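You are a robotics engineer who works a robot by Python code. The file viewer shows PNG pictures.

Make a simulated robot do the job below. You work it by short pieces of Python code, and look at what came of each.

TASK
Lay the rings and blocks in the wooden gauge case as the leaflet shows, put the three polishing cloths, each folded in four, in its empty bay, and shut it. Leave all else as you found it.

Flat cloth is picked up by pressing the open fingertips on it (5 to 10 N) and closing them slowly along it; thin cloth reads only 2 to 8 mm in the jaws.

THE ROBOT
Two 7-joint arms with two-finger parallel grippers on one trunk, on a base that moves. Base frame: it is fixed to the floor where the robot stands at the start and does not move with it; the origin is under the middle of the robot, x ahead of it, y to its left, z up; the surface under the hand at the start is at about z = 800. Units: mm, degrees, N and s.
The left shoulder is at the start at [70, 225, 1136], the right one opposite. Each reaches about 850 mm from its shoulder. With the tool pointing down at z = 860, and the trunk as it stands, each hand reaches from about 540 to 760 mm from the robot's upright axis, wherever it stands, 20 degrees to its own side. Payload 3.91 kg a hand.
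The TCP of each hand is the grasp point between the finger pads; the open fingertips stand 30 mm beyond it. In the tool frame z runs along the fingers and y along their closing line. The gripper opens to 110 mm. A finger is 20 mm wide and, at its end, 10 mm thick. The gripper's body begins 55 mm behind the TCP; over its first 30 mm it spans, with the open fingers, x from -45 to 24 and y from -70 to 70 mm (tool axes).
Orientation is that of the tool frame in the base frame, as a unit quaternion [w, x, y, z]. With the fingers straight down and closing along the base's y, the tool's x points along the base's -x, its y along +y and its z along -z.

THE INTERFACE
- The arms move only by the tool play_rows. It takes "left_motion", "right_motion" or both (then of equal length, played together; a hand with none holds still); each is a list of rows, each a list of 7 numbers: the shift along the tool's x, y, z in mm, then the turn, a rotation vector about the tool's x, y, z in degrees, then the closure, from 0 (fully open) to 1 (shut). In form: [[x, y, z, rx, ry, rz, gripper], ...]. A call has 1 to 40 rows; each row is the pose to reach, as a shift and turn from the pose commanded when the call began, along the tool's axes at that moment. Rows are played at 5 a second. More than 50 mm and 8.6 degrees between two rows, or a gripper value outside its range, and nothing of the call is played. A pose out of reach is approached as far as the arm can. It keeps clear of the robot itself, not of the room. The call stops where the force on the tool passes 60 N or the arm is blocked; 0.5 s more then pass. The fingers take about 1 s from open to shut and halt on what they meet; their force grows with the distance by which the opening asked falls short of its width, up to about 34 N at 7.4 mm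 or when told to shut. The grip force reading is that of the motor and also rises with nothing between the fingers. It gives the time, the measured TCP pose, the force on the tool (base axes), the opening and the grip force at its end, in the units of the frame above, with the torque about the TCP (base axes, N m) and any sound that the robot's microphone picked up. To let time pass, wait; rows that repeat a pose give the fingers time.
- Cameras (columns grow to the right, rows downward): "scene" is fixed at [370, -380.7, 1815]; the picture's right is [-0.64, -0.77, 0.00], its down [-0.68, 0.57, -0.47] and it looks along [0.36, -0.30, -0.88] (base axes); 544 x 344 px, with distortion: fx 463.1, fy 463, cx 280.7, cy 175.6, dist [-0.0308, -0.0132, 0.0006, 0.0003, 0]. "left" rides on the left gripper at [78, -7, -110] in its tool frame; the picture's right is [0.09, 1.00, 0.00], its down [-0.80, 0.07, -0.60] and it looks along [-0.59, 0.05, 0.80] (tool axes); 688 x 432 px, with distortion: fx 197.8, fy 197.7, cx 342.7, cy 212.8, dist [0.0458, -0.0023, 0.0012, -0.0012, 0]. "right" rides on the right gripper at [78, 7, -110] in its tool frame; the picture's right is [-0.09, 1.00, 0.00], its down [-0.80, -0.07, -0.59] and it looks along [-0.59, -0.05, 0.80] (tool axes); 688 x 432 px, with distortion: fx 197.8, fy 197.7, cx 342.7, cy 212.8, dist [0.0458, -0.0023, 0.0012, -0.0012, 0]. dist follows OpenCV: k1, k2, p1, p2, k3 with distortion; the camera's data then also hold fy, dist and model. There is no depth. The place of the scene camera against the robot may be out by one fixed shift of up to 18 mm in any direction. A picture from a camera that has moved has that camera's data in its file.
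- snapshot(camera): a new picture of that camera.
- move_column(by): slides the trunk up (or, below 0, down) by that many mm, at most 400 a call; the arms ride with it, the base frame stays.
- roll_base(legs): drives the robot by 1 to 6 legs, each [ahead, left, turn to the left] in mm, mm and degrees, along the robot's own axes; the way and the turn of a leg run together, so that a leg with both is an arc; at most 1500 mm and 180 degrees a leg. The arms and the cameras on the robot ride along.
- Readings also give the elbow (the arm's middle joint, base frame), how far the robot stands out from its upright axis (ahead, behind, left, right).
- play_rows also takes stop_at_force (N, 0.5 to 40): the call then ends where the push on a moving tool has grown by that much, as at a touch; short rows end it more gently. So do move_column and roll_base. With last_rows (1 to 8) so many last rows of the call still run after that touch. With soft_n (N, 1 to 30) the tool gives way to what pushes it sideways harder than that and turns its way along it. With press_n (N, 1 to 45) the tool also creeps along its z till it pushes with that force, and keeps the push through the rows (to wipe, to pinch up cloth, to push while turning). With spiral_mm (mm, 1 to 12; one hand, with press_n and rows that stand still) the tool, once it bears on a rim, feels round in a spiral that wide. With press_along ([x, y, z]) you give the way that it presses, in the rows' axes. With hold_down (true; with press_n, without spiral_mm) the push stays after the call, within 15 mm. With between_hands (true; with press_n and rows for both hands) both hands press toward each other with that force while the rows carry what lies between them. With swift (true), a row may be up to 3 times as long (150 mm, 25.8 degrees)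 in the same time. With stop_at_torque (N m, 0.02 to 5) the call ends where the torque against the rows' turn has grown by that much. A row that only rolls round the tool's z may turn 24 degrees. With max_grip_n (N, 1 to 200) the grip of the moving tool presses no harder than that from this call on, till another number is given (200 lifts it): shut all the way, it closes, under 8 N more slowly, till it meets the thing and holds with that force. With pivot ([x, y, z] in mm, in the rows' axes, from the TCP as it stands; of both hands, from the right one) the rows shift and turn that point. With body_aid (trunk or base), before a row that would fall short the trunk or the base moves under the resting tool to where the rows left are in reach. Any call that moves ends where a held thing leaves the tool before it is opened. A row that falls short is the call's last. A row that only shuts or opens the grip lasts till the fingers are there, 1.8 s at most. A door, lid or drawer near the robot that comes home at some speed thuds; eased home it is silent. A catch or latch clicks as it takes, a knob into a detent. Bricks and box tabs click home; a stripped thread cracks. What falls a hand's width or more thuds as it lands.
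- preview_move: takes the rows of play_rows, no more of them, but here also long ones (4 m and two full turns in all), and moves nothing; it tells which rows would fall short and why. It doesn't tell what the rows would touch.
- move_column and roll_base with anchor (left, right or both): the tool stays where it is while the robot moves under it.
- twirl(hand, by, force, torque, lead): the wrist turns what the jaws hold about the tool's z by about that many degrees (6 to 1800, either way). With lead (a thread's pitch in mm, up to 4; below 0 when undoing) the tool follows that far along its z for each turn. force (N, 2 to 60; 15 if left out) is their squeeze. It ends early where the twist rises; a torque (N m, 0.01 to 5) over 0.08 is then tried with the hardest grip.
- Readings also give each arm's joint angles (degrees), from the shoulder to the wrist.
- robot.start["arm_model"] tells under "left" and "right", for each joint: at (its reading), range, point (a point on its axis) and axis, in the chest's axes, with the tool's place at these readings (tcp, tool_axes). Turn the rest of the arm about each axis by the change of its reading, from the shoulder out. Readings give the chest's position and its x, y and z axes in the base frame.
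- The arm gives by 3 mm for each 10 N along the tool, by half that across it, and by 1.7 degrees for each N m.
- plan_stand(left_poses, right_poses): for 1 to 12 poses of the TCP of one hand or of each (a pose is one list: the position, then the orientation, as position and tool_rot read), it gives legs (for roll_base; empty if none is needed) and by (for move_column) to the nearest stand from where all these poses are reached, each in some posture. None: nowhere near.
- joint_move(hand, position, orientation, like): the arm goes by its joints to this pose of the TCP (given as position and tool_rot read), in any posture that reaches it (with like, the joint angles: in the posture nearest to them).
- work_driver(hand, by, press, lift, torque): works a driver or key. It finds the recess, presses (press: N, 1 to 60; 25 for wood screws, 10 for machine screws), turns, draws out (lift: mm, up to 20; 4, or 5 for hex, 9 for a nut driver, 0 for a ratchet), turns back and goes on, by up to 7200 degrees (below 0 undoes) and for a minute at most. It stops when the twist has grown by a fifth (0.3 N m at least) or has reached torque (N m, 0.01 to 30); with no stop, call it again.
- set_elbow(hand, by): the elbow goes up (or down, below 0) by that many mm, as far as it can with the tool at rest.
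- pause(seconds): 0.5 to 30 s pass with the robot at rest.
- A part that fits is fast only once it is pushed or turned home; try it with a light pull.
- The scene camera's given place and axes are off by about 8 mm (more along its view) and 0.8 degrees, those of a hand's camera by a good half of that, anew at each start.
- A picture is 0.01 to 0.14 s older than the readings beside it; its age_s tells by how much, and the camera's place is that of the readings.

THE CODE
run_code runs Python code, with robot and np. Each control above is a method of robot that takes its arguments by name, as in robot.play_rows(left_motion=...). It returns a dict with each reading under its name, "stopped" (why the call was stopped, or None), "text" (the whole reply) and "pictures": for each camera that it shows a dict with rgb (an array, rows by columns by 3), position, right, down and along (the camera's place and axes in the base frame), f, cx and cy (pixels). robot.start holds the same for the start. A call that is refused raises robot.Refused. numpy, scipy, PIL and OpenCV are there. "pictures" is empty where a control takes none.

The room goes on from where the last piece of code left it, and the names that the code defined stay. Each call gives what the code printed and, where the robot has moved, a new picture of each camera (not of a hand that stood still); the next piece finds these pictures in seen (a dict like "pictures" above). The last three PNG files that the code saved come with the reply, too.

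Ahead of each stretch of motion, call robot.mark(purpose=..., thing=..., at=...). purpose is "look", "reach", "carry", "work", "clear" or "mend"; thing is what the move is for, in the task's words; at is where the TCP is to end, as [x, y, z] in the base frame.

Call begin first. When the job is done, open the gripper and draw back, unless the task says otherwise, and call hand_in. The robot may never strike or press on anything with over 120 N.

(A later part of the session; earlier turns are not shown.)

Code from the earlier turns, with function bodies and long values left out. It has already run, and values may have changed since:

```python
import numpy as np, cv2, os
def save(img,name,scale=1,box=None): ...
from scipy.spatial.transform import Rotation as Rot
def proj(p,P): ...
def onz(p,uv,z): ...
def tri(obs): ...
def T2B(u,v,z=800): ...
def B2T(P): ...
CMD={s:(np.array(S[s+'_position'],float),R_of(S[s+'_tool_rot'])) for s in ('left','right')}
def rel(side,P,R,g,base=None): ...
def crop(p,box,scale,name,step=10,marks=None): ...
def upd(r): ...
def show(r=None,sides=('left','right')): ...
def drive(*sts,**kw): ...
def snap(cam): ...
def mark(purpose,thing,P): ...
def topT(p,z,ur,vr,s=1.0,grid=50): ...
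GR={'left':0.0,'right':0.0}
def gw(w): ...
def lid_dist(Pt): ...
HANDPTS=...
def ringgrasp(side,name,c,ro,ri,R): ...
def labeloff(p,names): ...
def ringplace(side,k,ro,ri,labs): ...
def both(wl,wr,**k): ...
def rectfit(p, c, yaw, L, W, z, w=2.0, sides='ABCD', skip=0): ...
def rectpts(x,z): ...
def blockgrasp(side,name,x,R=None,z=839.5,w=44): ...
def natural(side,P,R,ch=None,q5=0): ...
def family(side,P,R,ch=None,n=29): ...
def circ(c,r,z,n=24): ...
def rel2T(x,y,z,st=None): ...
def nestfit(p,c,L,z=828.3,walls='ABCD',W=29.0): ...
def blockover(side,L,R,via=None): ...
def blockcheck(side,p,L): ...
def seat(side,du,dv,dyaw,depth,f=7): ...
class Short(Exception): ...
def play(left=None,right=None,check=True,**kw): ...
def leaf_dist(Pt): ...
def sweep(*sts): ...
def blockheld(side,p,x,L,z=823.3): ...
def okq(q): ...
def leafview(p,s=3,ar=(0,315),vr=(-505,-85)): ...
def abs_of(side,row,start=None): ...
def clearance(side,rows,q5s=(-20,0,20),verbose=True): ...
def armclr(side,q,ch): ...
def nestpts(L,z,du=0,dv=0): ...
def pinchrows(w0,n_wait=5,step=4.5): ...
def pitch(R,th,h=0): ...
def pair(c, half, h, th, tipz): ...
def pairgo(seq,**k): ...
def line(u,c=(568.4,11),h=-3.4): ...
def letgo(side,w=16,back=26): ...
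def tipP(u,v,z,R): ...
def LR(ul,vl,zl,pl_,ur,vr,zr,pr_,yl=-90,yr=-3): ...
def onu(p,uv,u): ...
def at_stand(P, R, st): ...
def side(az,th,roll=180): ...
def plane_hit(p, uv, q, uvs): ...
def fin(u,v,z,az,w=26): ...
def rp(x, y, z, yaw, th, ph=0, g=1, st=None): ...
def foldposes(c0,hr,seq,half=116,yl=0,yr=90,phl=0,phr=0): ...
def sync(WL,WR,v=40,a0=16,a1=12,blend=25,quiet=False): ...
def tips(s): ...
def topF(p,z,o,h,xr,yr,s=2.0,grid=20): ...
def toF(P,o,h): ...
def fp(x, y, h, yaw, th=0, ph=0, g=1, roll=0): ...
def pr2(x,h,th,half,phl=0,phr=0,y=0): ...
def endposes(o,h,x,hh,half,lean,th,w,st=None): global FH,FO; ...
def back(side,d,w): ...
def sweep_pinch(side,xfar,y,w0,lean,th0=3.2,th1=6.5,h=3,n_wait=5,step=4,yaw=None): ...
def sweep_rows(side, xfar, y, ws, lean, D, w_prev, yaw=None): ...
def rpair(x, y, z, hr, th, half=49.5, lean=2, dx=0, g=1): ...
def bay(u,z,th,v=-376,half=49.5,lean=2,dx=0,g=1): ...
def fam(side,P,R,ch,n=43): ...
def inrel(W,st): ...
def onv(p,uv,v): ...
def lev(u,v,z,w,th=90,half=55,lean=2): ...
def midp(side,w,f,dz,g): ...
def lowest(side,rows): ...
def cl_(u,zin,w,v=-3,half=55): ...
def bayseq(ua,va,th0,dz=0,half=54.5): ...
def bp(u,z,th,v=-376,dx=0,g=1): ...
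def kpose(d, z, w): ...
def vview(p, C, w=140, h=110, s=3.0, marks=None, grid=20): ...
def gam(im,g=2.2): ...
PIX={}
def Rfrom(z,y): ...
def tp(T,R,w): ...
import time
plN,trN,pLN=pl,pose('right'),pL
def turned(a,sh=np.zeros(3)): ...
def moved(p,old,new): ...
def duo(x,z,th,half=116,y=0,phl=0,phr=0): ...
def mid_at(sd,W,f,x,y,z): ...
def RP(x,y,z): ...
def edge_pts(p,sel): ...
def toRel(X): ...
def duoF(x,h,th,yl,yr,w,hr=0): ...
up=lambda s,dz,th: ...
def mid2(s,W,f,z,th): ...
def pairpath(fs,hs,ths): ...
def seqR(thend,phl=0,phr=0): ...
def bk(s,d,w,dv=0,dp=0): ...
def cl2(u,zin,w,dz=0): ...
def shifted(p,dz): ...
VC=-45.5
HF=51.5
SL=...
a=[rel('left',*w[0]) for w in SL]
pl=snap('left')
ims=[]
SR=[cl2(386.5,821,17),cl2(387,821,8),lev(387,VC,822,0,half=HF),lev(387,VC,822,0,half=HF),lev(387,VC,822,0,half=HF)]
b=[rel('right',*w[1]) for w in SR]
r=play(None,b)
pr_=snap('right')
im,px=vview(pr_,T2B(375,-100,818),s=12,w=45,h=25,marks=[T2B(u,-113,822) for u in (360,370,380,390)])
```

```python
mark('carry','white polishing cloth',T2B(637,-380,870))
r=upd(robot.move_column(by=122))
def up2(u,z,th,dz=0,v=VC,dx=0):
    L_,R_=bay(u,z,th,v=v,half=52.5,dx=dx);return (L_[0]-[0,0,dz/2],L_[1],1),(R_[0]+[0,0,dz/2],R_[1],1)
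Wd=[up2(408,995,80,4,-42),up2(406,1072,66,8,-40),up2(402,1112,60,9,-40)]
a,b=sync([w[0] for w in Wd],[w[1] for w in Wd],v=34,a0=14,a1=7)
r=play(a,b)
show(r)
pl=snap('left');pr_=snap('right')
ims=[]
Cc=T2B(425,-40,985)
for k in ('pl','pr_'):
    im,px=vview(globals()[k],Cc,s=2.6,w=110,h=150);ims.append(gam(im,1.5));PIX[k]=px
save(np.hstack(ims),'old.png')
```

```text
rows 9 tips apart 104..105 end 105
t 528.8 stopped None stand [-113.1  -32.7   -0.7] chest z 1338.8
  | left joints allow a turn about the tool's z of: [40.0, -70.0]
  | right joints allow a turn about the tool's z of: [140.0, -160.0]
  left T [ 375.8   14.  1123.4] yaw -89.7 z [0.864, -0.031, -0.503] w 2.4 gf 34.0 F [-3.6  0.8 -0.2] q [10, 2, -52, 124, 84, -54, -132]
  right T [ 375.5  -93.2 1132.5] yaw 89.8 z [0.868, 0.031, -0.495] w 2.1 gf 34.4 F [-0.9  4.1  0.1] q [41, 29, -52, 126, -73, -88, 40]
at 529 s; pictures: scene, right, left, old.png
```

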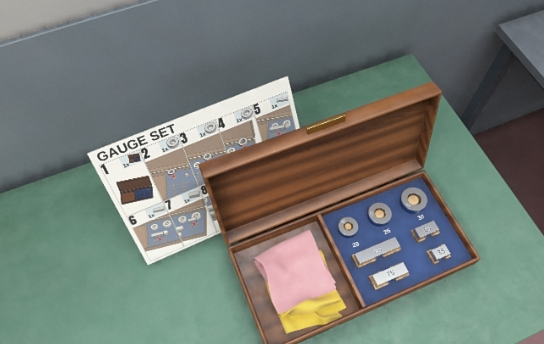

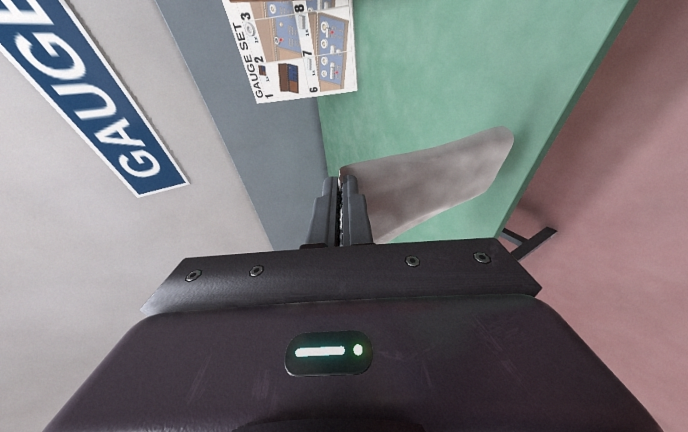

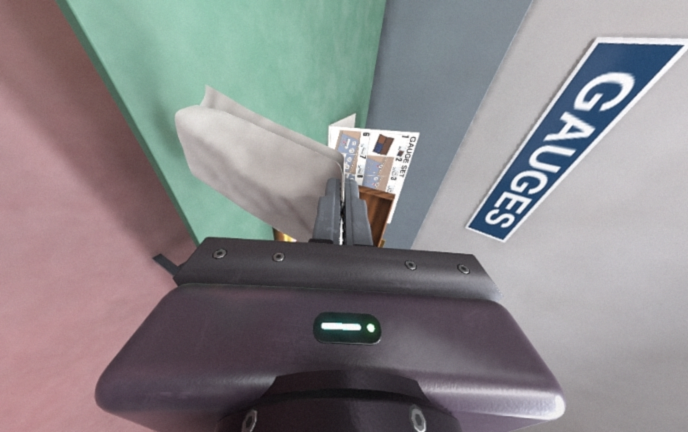

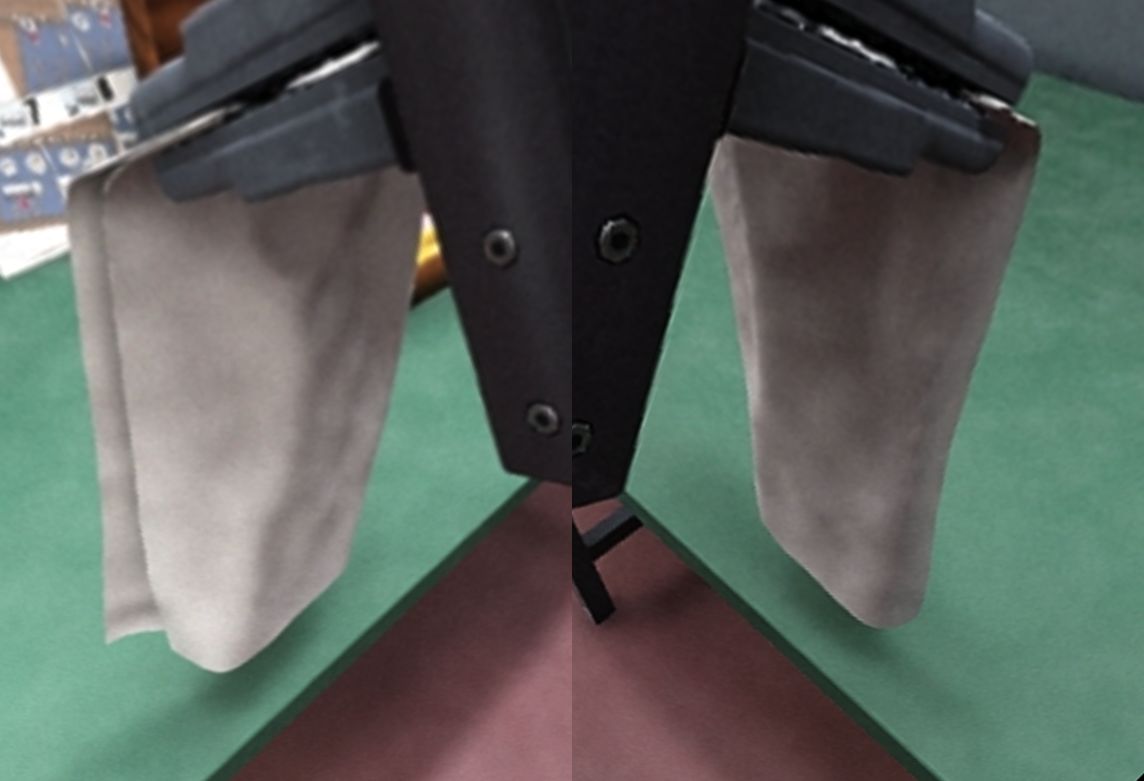

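```python
pL,pR=PIX['pl'],PIX['pr_']
botR=[pR(x-572,y) for x,y in [(755,470),(763,520),(800,555),(850,610),(880,628),(915,618),(935,540)]]
for l in [(170,648),(220,672),(280,635),(343,572)]:
    print(l,B2T(plane_hit(pl,pL(*l),pr_,botR)))
for z in (850,860,870,880): print(z,B2T(onz(pl,pL(106,642),z)),B2T(onz(pl,pL(170,648),z)),B2T(onz(pr_,pR(915-572,618),z)))
S12=(64,-373,0)
sweep(S12)
```

```text
(170, 648) [422.2  31.5 878.6]
(220, 672) [440.   -2.6 778.2]
(280, 635) [431.  -40.8 784.2]
(343, 572) [400.7 -55.4 870. ]
850 [459.5  46.  850. ] [436.1  25.3 850. ] [427.3 -75.9 850. ]
860 [453.9  47.6 860. ] [431.2  27.5 860. ] [422.8 -78.9 860. ]
870 [448.3  49.1 870. ] [426.4  29.7 870. ] [418.2 -81.9 870. ]
880 [442.7  50.6 880. ] [421.5  31.8 880. ] [413.7 -84.9 880. ]
clearance lid, leaflet {'left': [273.0, 394.0], 'right': [276.0, 398.0]} axis to table leg 619
at 529 s; pictures: none, as the robot has not moved
```

```python
S12=(62,-378,0)
r=drive(S12)
show(r)
print(B2T(tips('left')),B2T(tips('right')))
time.sleep(1)
pl=snap('left');pr_=snap('right');ps=snap('scene')
ims=[]
Cc=T2B(640,-380,850)
for k in ('pl','pr_'):
    im,px=vview(globals()[k],Cc,s=3,w=115,h=140);ims.append(gam(im,1.2));PIX[k]=px
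save(np.hstack(ims),'old.png');save(ps['rgb'],'sc.png',3,(200,190,400,344))
```

```text
t 532.4 stopped None stand [  52.2 -379.6   -0.4] chest z 1338.8
  left T [ 543.6 -331.8 1123.2] yaw -89.5 z [0.863, -0.027, -0.504] w 2.4 gf 34.1 F [-2.5  1.6  0. ] q [10, 2, -52, 124, 84, -54, -132]
  right T [ 544.  -438.  1132.2] yaw 90.1 z [0.869, 0.037, -0.494] w 2.1 gf 34.2 F [0.3 3.4 0. ] q [41, 29, -52, 126, -73, -88, 40]
[ 569.5 -332.6 1108.1] [ 570.  -436.9 1117.4]
at 535 s; pictures: scene, right, left, old.png, sc.png
```

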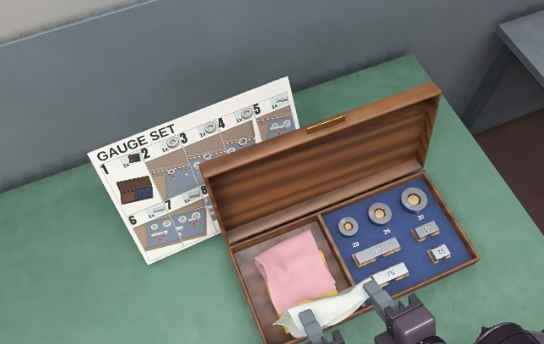

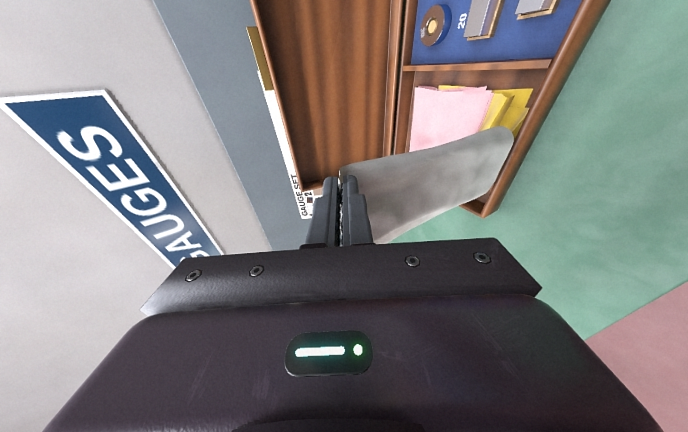

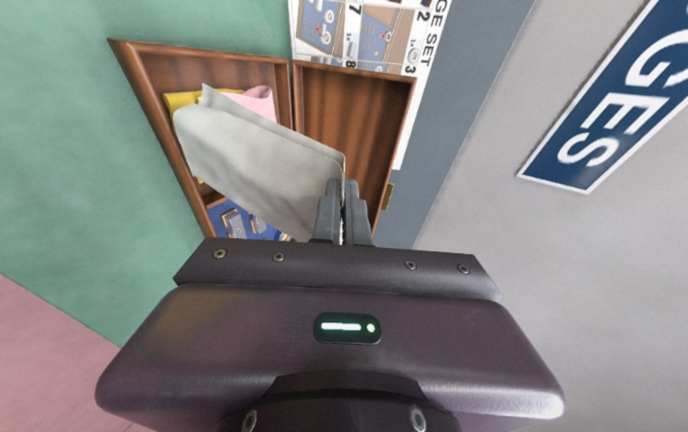

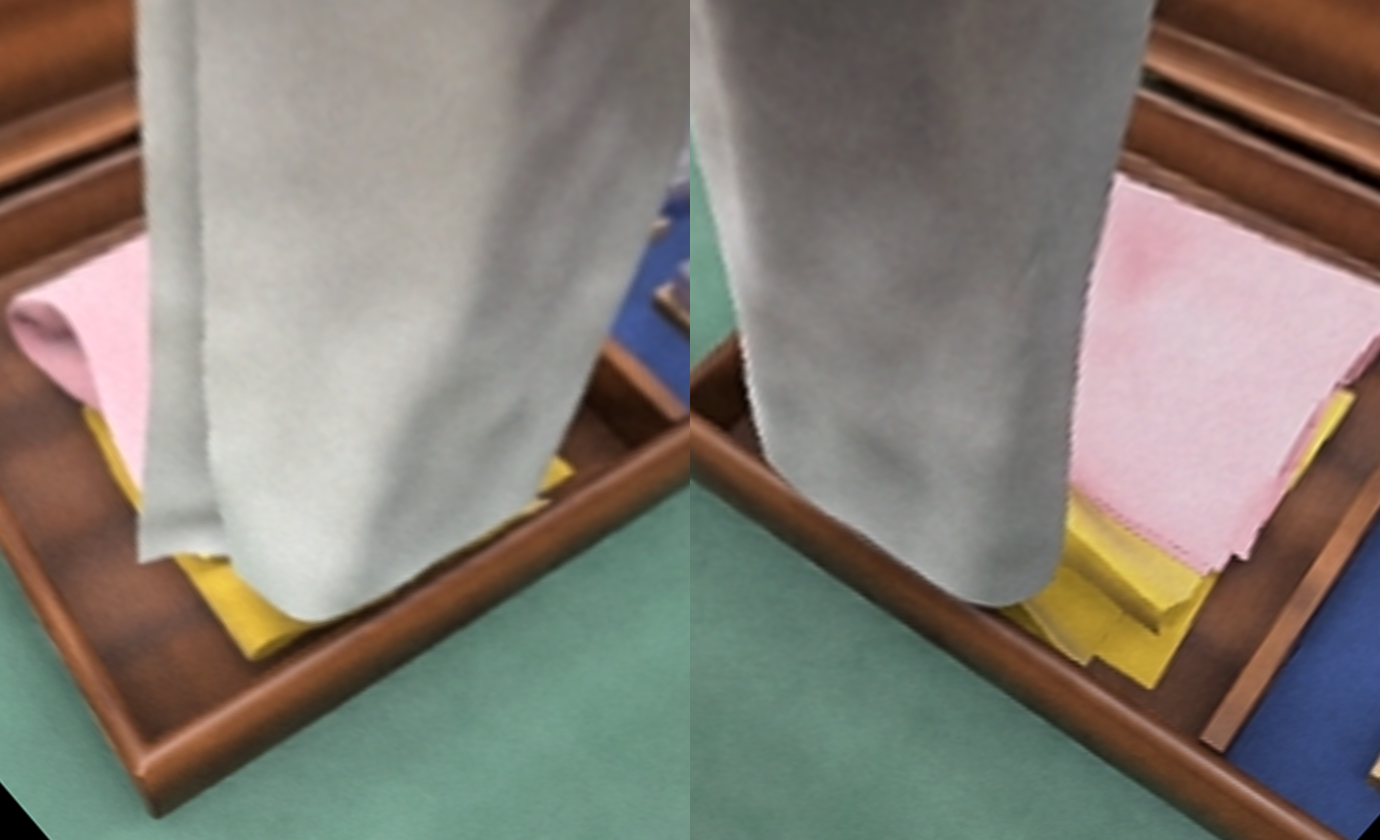

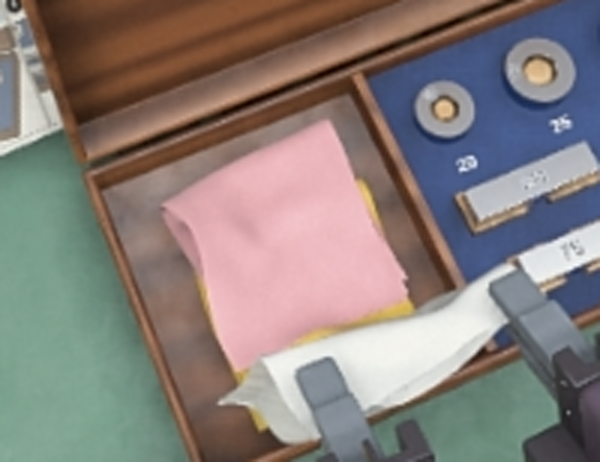

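```python
pL,pR=PIX['pl'],PIX['pr_']
def sc(x,y): return (200+(x+0.5)/3-0.5,190+(y+0.5)/3-0.5)
for l,s in [((140,560),(217,405)),((310,620),(292,443)),((232,562),(250,408))]:
    X,e=tri([(pl,pL(*l)),(ps,sc(*s))]);print(B2T(X),e)
X,e=tri([(pl,pL(252,660)),(ps,sc(258,431))]);print('yellow corner',B2T(X),e)
for z in (850,860,870): print(z,B2T(onz(pr_,pR(1060-690,560),z)),B2T(onz(pr_,pR(990-690,605),z)),B2T(onz(pr_,pR(770-690,462),z)),B2T(onz(pl,pL(535,495),z)))
```

```text
[ 629.2 -298.8  852.5] [1.1, 1.1]
[ 590.5 -336.2  834.6] [2.1, 2.1]
[ 619.9 -321.8  840.9] [1.6, 1.6]
yellow corner [ 613.6 -323.2  778.9] [0.6, 0.6]
850 [ 601.3 -417.3  850. ] [ 576.4 -409.   850. ] [ 576.  -319.8  850. ] [ 581.7 -413.9  850. ]
860 [ 596.6 -420.3  860. ] [ 572.5 -412.3  860. ] [ 572.1 -325.9  860. ] [ 577.5 -408.8  860. ]
870 [ 591.9 -423.4  870. ] [ 568.6 -415.7  870. ] [ 568.2 -331.9  870. ] [ 573.3 -403.7  870. ]
at 535 s; pictures: none, as the robot has not moved
```

```python
seq=[(597,1100,58,17,0,-388),(606,1073,56,18,0,-388),(624,1056,54,18,0,-387),(663,1042,50,18,0,-385),(705,1020,46,18,0,-383),(742,990,41,18,0,-382),(759,958,36,17,0,-381),(753,938,33,16,-3,-381),(714,932,30,14,-7,-381),(688,918,28,11,-10,-381)]
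Wd=[up2(u,z,th,dz,v,dx) for u,z,th,dz,dx,v in seq]
a,b=sync([w[0] for w in Wd],[w[1] for w in Wd],v=26,a0=9,a1=7,blend=18)
def clr(side,rows):
    P0_,R0_=CMD[side];o=[]
    for x in rows:
        P=P0_+R0_@x[:3];R=R0_@Rot.from_rotvec(np.radians(x[3:6])).as_matrix();o.append(lid_dist(B2T(P+HANDPTS@R.T)).min())
    return round(min(o))
print(clr('left',a),clr('right',b))
mark('work','white polishing cloth',T2B(640,-381,875))
r=play(a,b)
show(r)
pl=snap('left');pr_=snap('right');ps=snap('scene')
ims=[]
Cc=T2B(685,-380,850)
for k in ('pl','pr_'):
    im,px=vview(globals()[k],Cc,s=2.7,w=130,h=130);ims.append(gam(im,1.2));PIX[k]=px
save(np.hstack(ims),'old.png')
save(np.hstack([topT(pl,826,(565,825),(-490,-255),2.7,20),topT(pr_,826,(565,825),(-490,-255),2.7,20)]),'t.png')
```

```text
rows 16 tips apart 105..107 end 106
39 45
t 538.3 stopped None stand [  52.2 -379.7   -0.4] chest z 1339.1
  | left joints allow a turn about the tool's z of: [250.0, 0.0]
  | right joints allow a turn about the tool's z of: [150.0, -150.0]
  left T [ 678.8 -326.4  938.8] yaw -89.9 z [0.468, -0.035, -0.883] w 2.4 gf 33.8 F [-1.7 -0.6  0.1] q [21, -7, -23, 77, 23, -71, -89]
  right T [ 668.5 -434.1  950.5] yaw 90.0 z [0.467, 0.035, -0.884] w 2.1 gf 34.2 F [-1.5  1.8  1.8] q [59, 20, -71, 74, -58, -46, 29]
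at 538 s; pictures: scene, right, left, old.png, t.png
```

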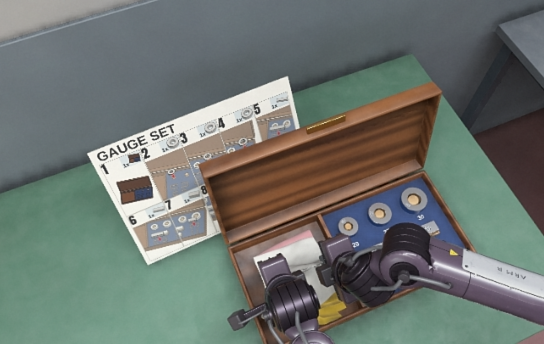

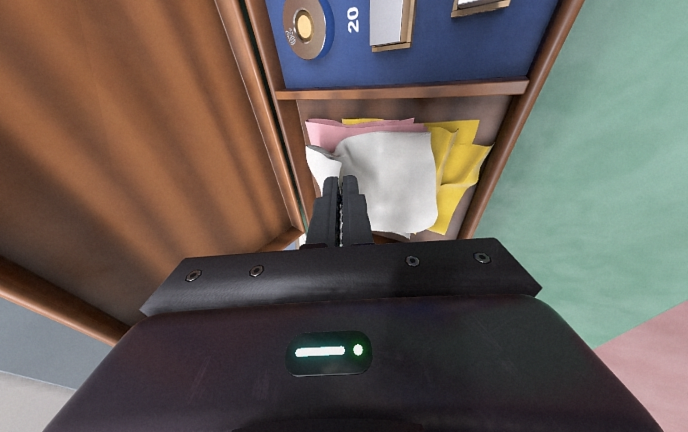

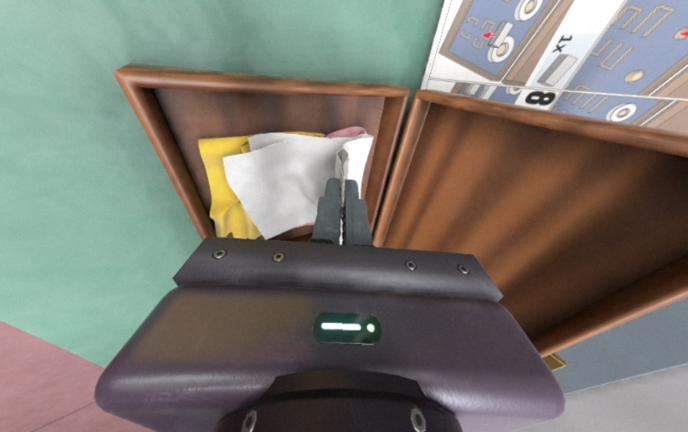

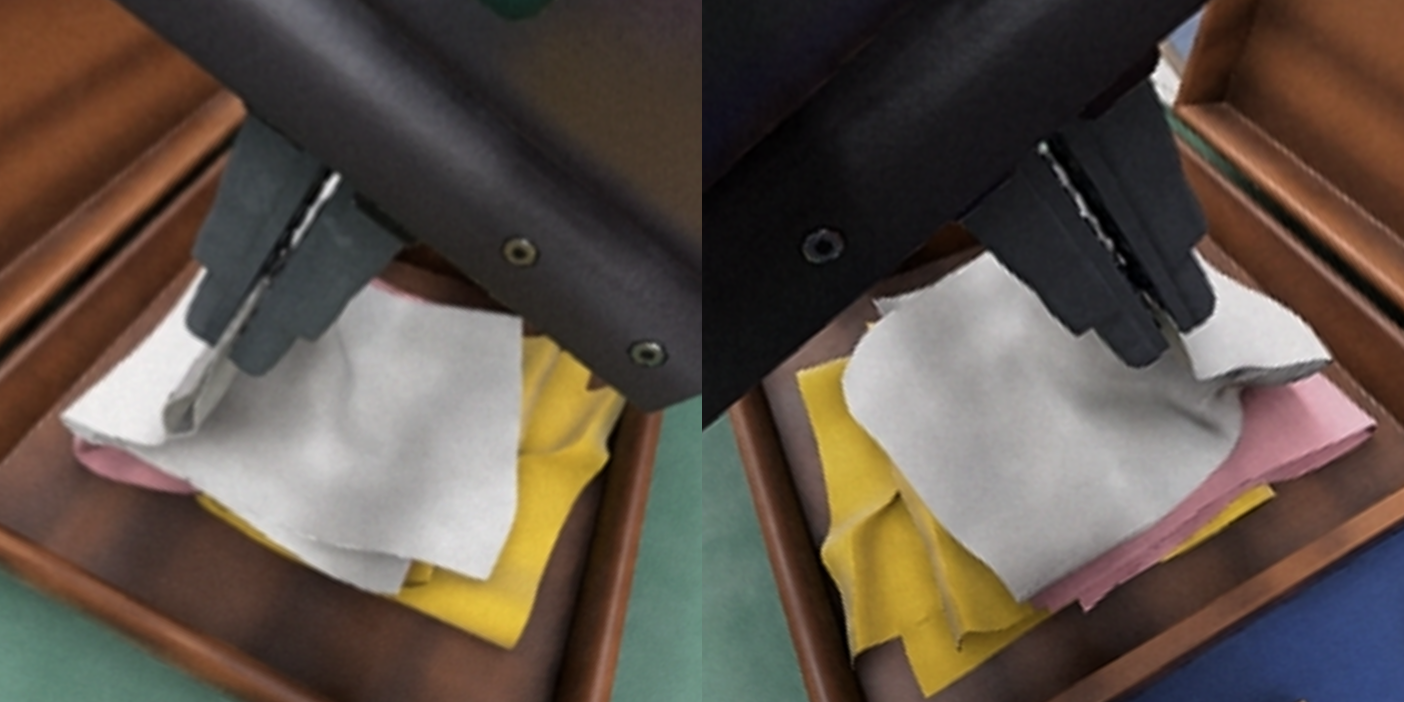

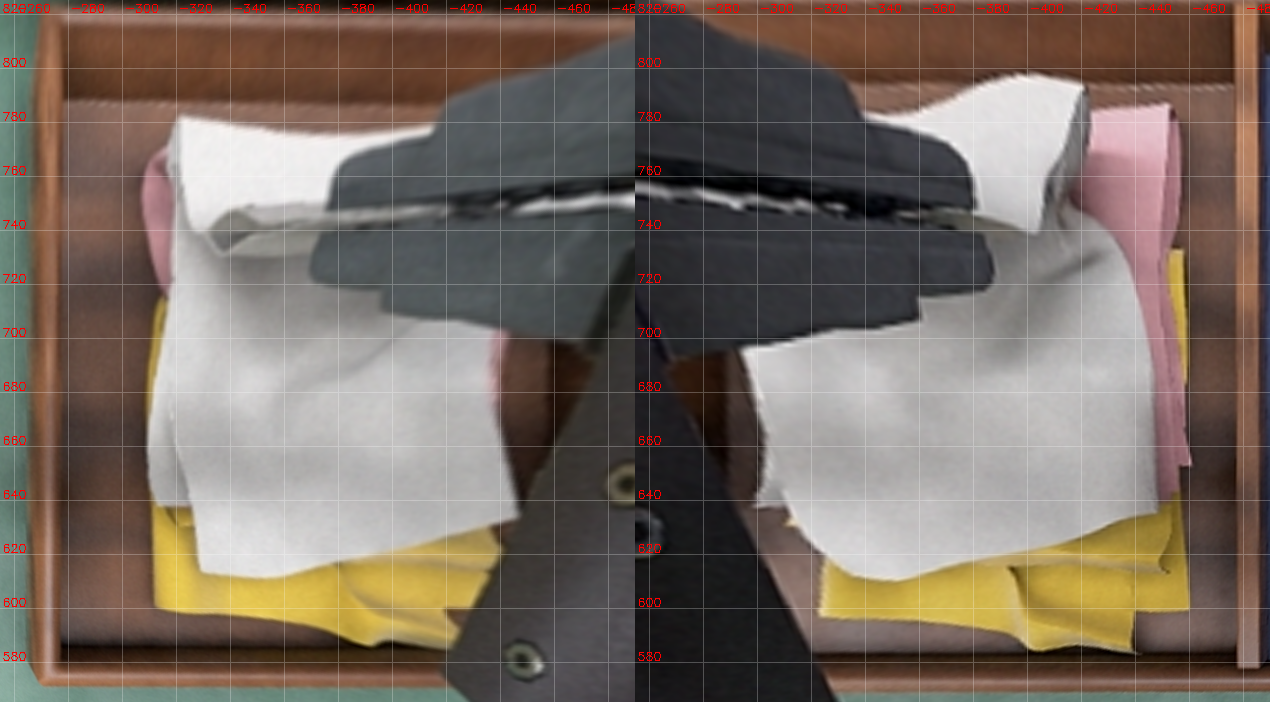

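```python
pL,pR=PIX['pl'],PIX['pr_']
for l,q in [((522,320),(1020,602)),((398,593),(875,302)),((488,578),(848,365)),((515,647),(798,372))]:
    X,e=tri([(pl,pL(*l)),(pr_,pR(q[0]-702,q[1]))]);print(B2T(X),e)
```

```text
[ 634.6 -447.8  823.7] [1.6, 1.6]
[ 636.9 -310.3  835.3] [0.1, 0.1]
[ 614.9 -330.   826.6] [1.8, 1.8]
[ 597.9 -316.2  817.7] [0.7, 0.7]
at 538 s; pictures: none, as the robot has not moved
```

```python
seq=[(668,895,29,5,-11,-381),(657,868,30,-3,-10,-381),(653,846,31,-8,-9,-381)]
Wd=[up2(u,z,th,dz,v,dx) for u,z,th,dz,dx,v in seq]
a,b=sync([w[0] for w in Wd],[w[1] for w in Wd],v=20,a0=9,a1=5,blend=15)
print(lowest('left',a),lowest('right',b))
r=play(a,b)
show(r)
pl=snap('left');pr_=snap('right');ps=snap('scene')
ims=[]
Cc=T2B(685,-380,845)
for k in ('pl','pr_'):
    im,px=vview(globals()[k],Cc,s=2.7,w=130,h=110);ims.append(gam(im,1.2));PIX[k]=px
save(np.hstack(ims),'old.png')
save(np.hstack([topT(pl,835,(565,825),(-490,-255),2.7,20),topT(pr_,830,(565,825),(-490,-255),2.7,20)]),'t.png')
```

```text
rows 7 tips apart 106..107 end 106
[876, 865, 852, 838, 827, 820, 816] [886, 872, 855, 836, 822, 813, 808]
t 540.2 stopped None stand [  52.2 -379.7   -0.4] chest z 1339.5
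  | left joints allow a turn about the tool's z of: [160.0, 0.0]
  | right joints allow a turn about the tool's z of: [160.0, -160.0]
  left T [ 642.1 -327.5  875.9] yaw -89.9 z [0.515, -0.039, -0.856] w 2.4 gf 34.3 F [-0.9  1.1  0.2] q [12, -5, -24, 78, 21, -60, -87]
  right T [ 633.  -434.2  867.9] yaw 90.0 z [0.515, 0.031, -0.856] w 2.1 gf 33.9 F [-0.6  1.1  2.7] q [53, 22, -83, 75, -38, -47, 23]
at 540 s; pictures: scene, right, left, old.png, t.png
```

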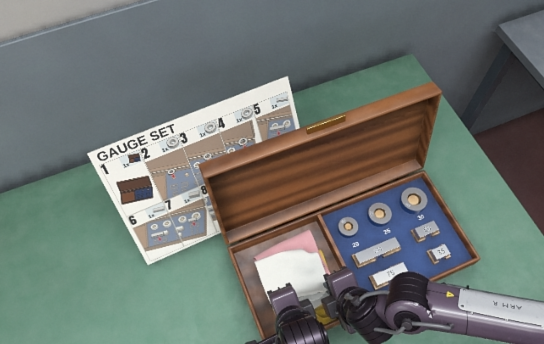

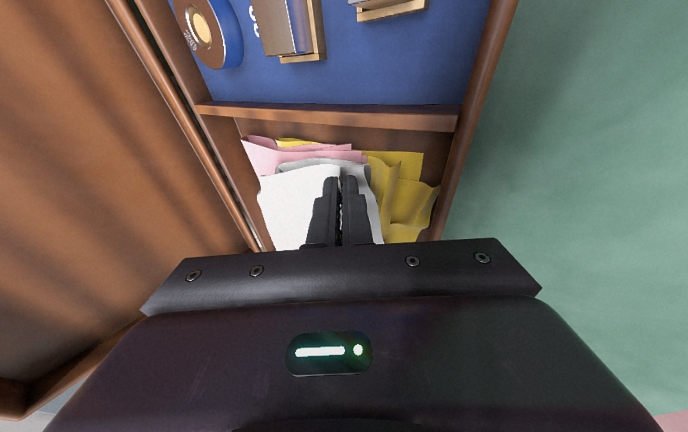

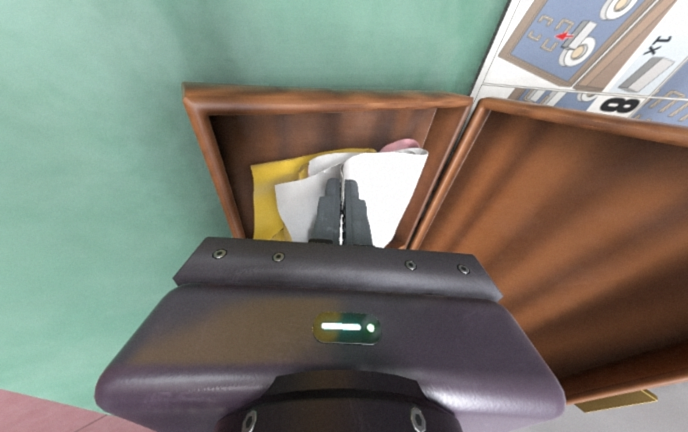

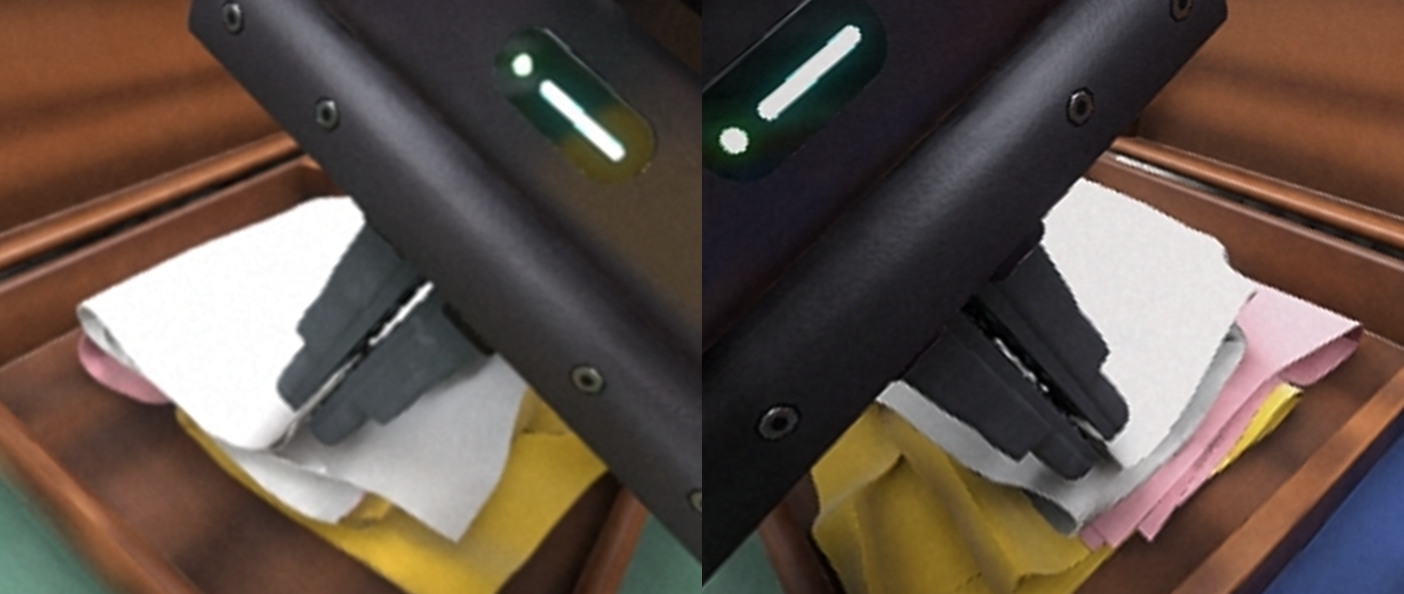

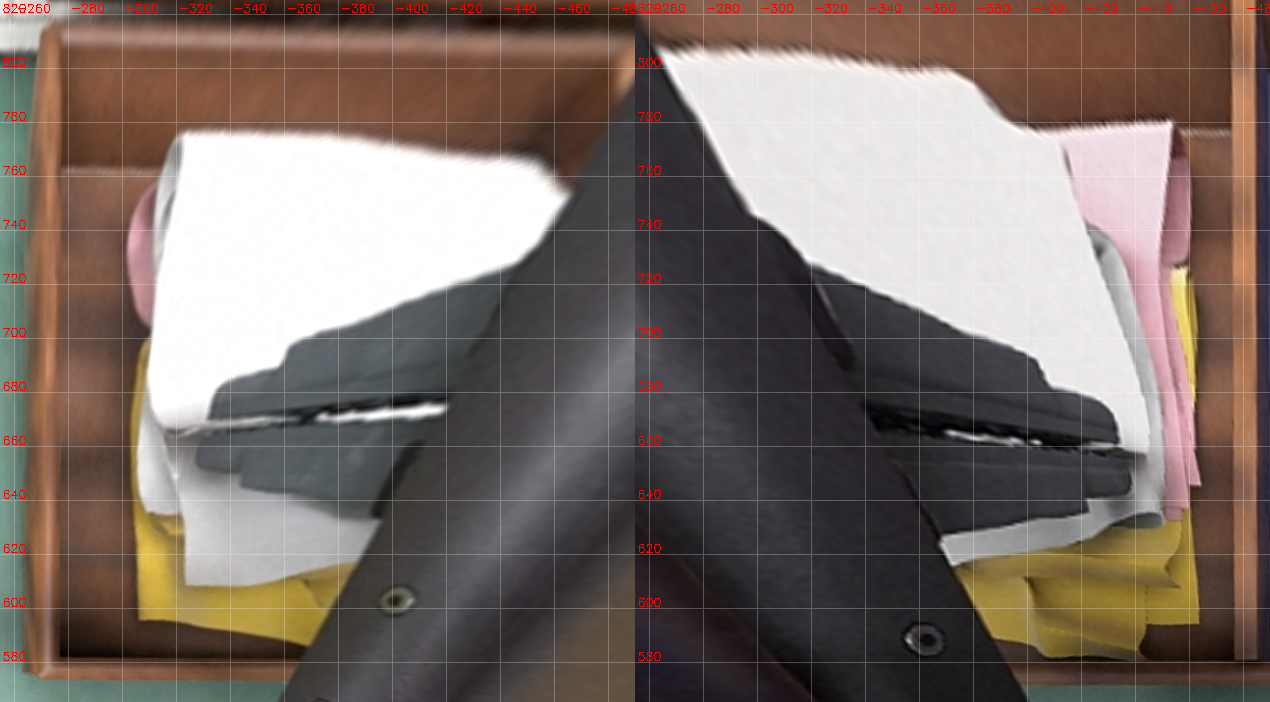

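```python
def upw(s,d,dz,w):
    P,R=CMD[s];return (P-d*R[:,2]+[0,0,dz],R,gw(w))
GR['left']=GR['right']=gw(18)
a,b=sync([upw('left',30,3,18),upw('left',50,40,26)],[upw('right',30,3,18),upw('right',50,48,26)],v=26,a0=9,a1=9,blend=15)
GR['left']=GR['right']=1
a=[[0,0,0,0,0,0,gw(18)]]+a;b=[[0,0,0,0,0,0,gw(18)]]+b
mark('clear','white polishing cloth',(upw('left',50,40,26)[0]+upw('right',50,48,26)[0])/2)
r=play(a,b)
show(r)
pl=snap('left');pr_=snap('right');ps=snap('scene')
ims=[]
Cc=T2B(685,-380,845)
for k in ('pl','pr_'):
    im,px=vview(globals()[k],Cc,s=2.7,w=130,h=110);ims.append(gam(im,1.2));PIX[k]=px
save(np.hstack(ims),'old.png')
save(np.hstack([topT(pl,838,(565,825),(-490,-255),2.7,20),topT(pr_,833,(565,825),(-490,-255),2.7,20)]),'t.png')
```

```text
rows 6 tips apart 105..108 end 108
t 542.5 stopped None stand [  52.2 -379.7   -0.4] chest z 1339.0
  | left joints allow a turn about the tool's z of: [170.0, -40.0]
  | right joints allow a turn about the tool's z of: [150.0, -160.0]
  left T [ 615.6 -325.8  959.3] yaw -90.0 z [0.518, -0.039, -0.855] w 26.4 gf 0.1 F [-1.4  0.3 -1.1] q [12, 1, -32, 95, 29, -75, -87]
  right T [ 607.6 -436.6  958.8] yaw 90.0 z [0.517, 0.034, -0.855] w 25.2 gf 0.1 F [-1.2  1.   1.5] q [55, 27, -72, 91, -61, -54, 38]
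at 542 s; pictures: scene, right, left, old.png, t.png
```

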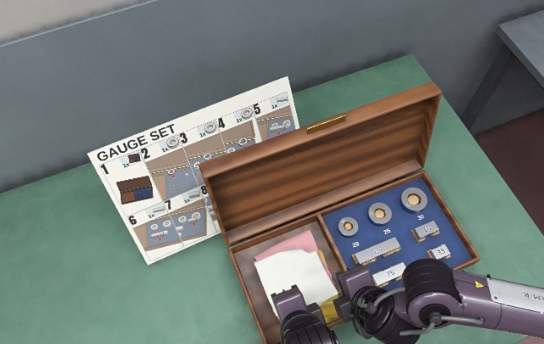

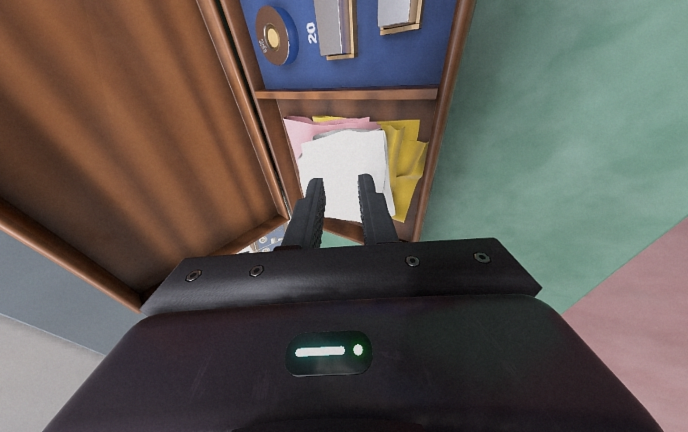

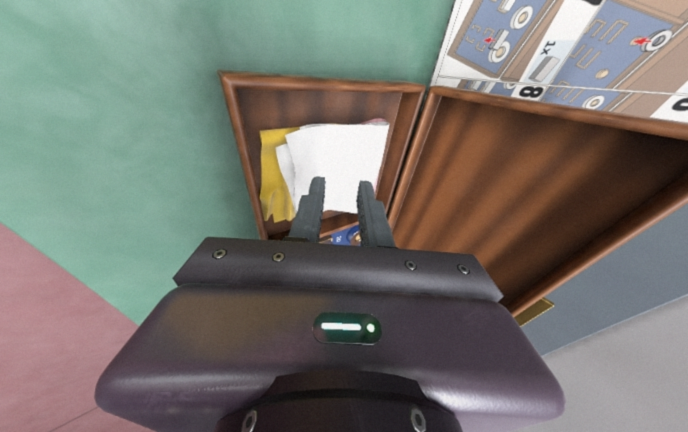

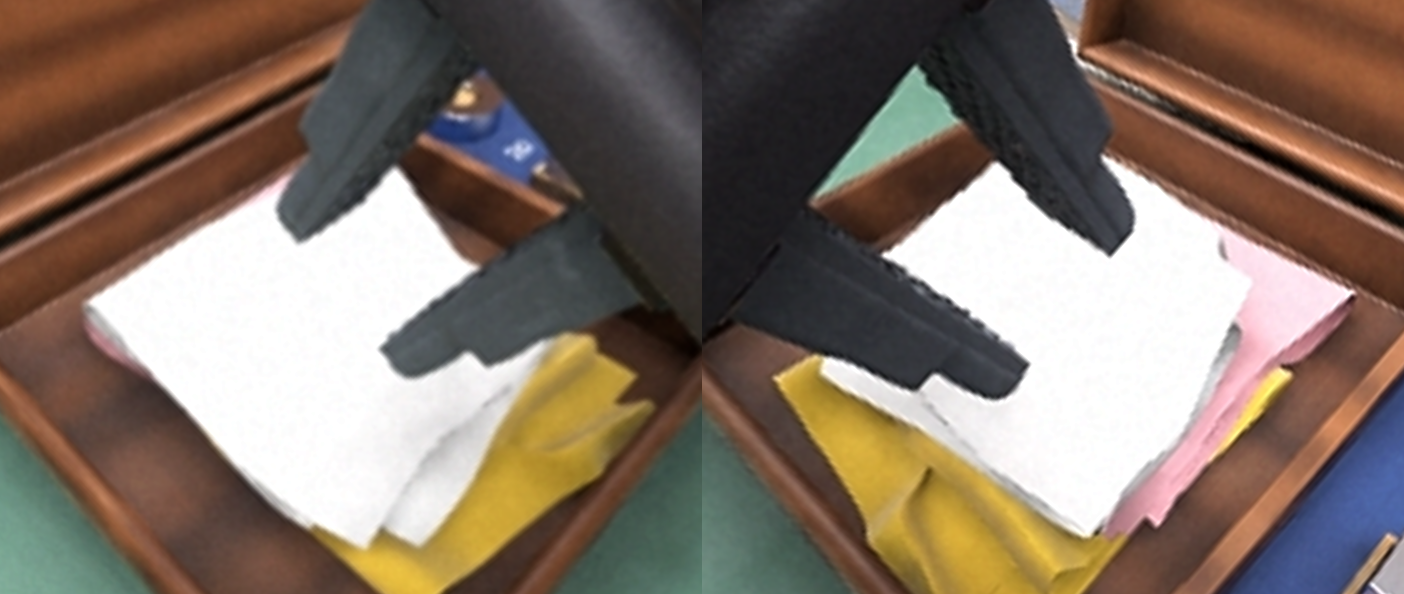

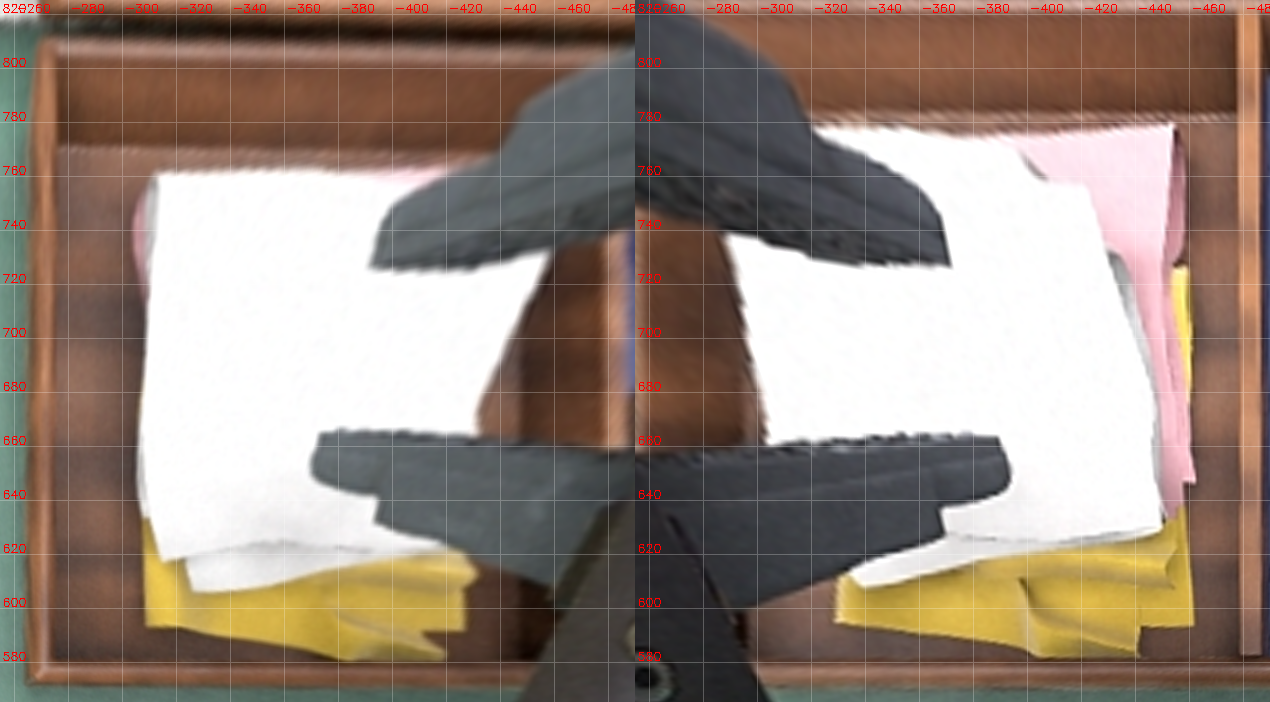

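```python
Lp=T2B(872,-515,1080)
ims=[]
cand=[]
for k,v in list(globals().items()):
    if isinstance(v,dict) and 'rgb' in v and 'position' in v:
        uv=proj(v,Lp)[0];h,w=v['rgb'].shape[:2]
        if 5<uv[0]<w-5 and 5<uv[1]<h-5:
            px=v['rgb'][int(uv[1])-4:int(uv[1])+5,int(uv[0])-4:int(uv[0])+5].reshape(-1,3).astype(float).mean(0)
            cand.append((k,B2T(v['position']),np.round(uv),np.round(px),round(np.linalg.norm(v['position']-Lp)/v['f'],2)))
for c in cand: print(c)
crop(ps,(290,100,370,150),12,'sc.png')
```

```text
('pl', array([ 554.2, -243.1, 1048. ]), array([529., 316.]), array([104.,  85.,  55.]), np.float64(2.12))
('ps', array([ 467.4, -251.8, 1815. ]), array([328., 135.]), array([117.,  81.,  60.]), np.float64(1.9))
('cs', array([ 464.9, -244. , 1809.8]), array([329., 128.]), array([132.,  91.,  61.]), np.float64(1.9))
('cl0', array([197.6, 138.2, 905. ]), array([366., 229.]), array([98., 78., 65.]), np.float64(4.83))
('plw', array([717.5, 542.7, 988.5]), array([385., 416.]), array([40., 36., 41.]), np.float64(5.42))
('plN', array([547.2, 519.1, 958.5]), array([189., 113.]), array([146., 131., 124.]), np.float64(5.51))
at 542 s; pictures: sc.png
```

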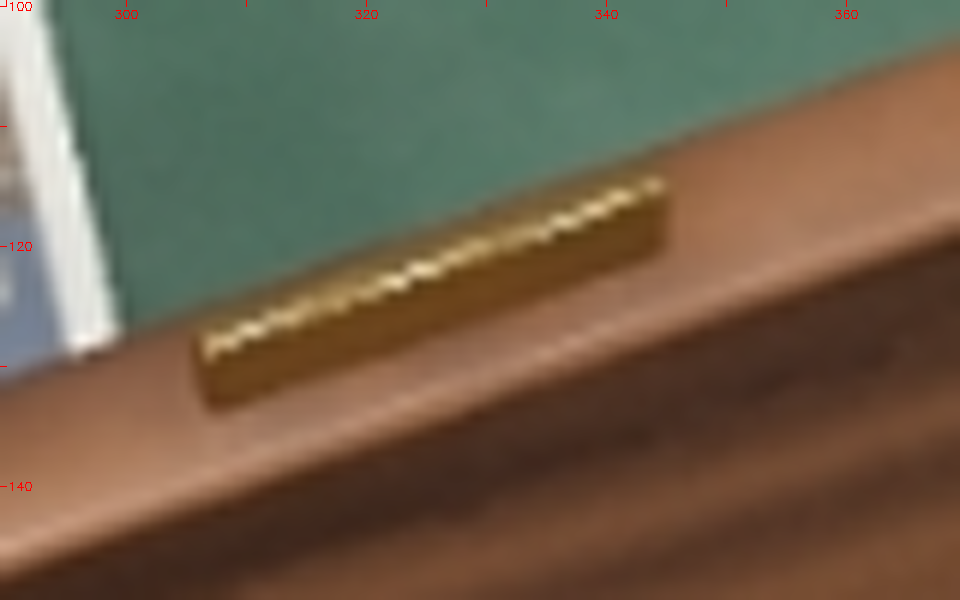

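```python
crop(pl,(500,270,590,335),11,'l.png')
il,pL=vview(pl,Lp,s=5,w=110,h=60);save(il,'old.png')
crop(plN,(110,0,290,130),6,'r.png')
```

```text
at 542 s; pictures: l.png, old.png, r.png
```

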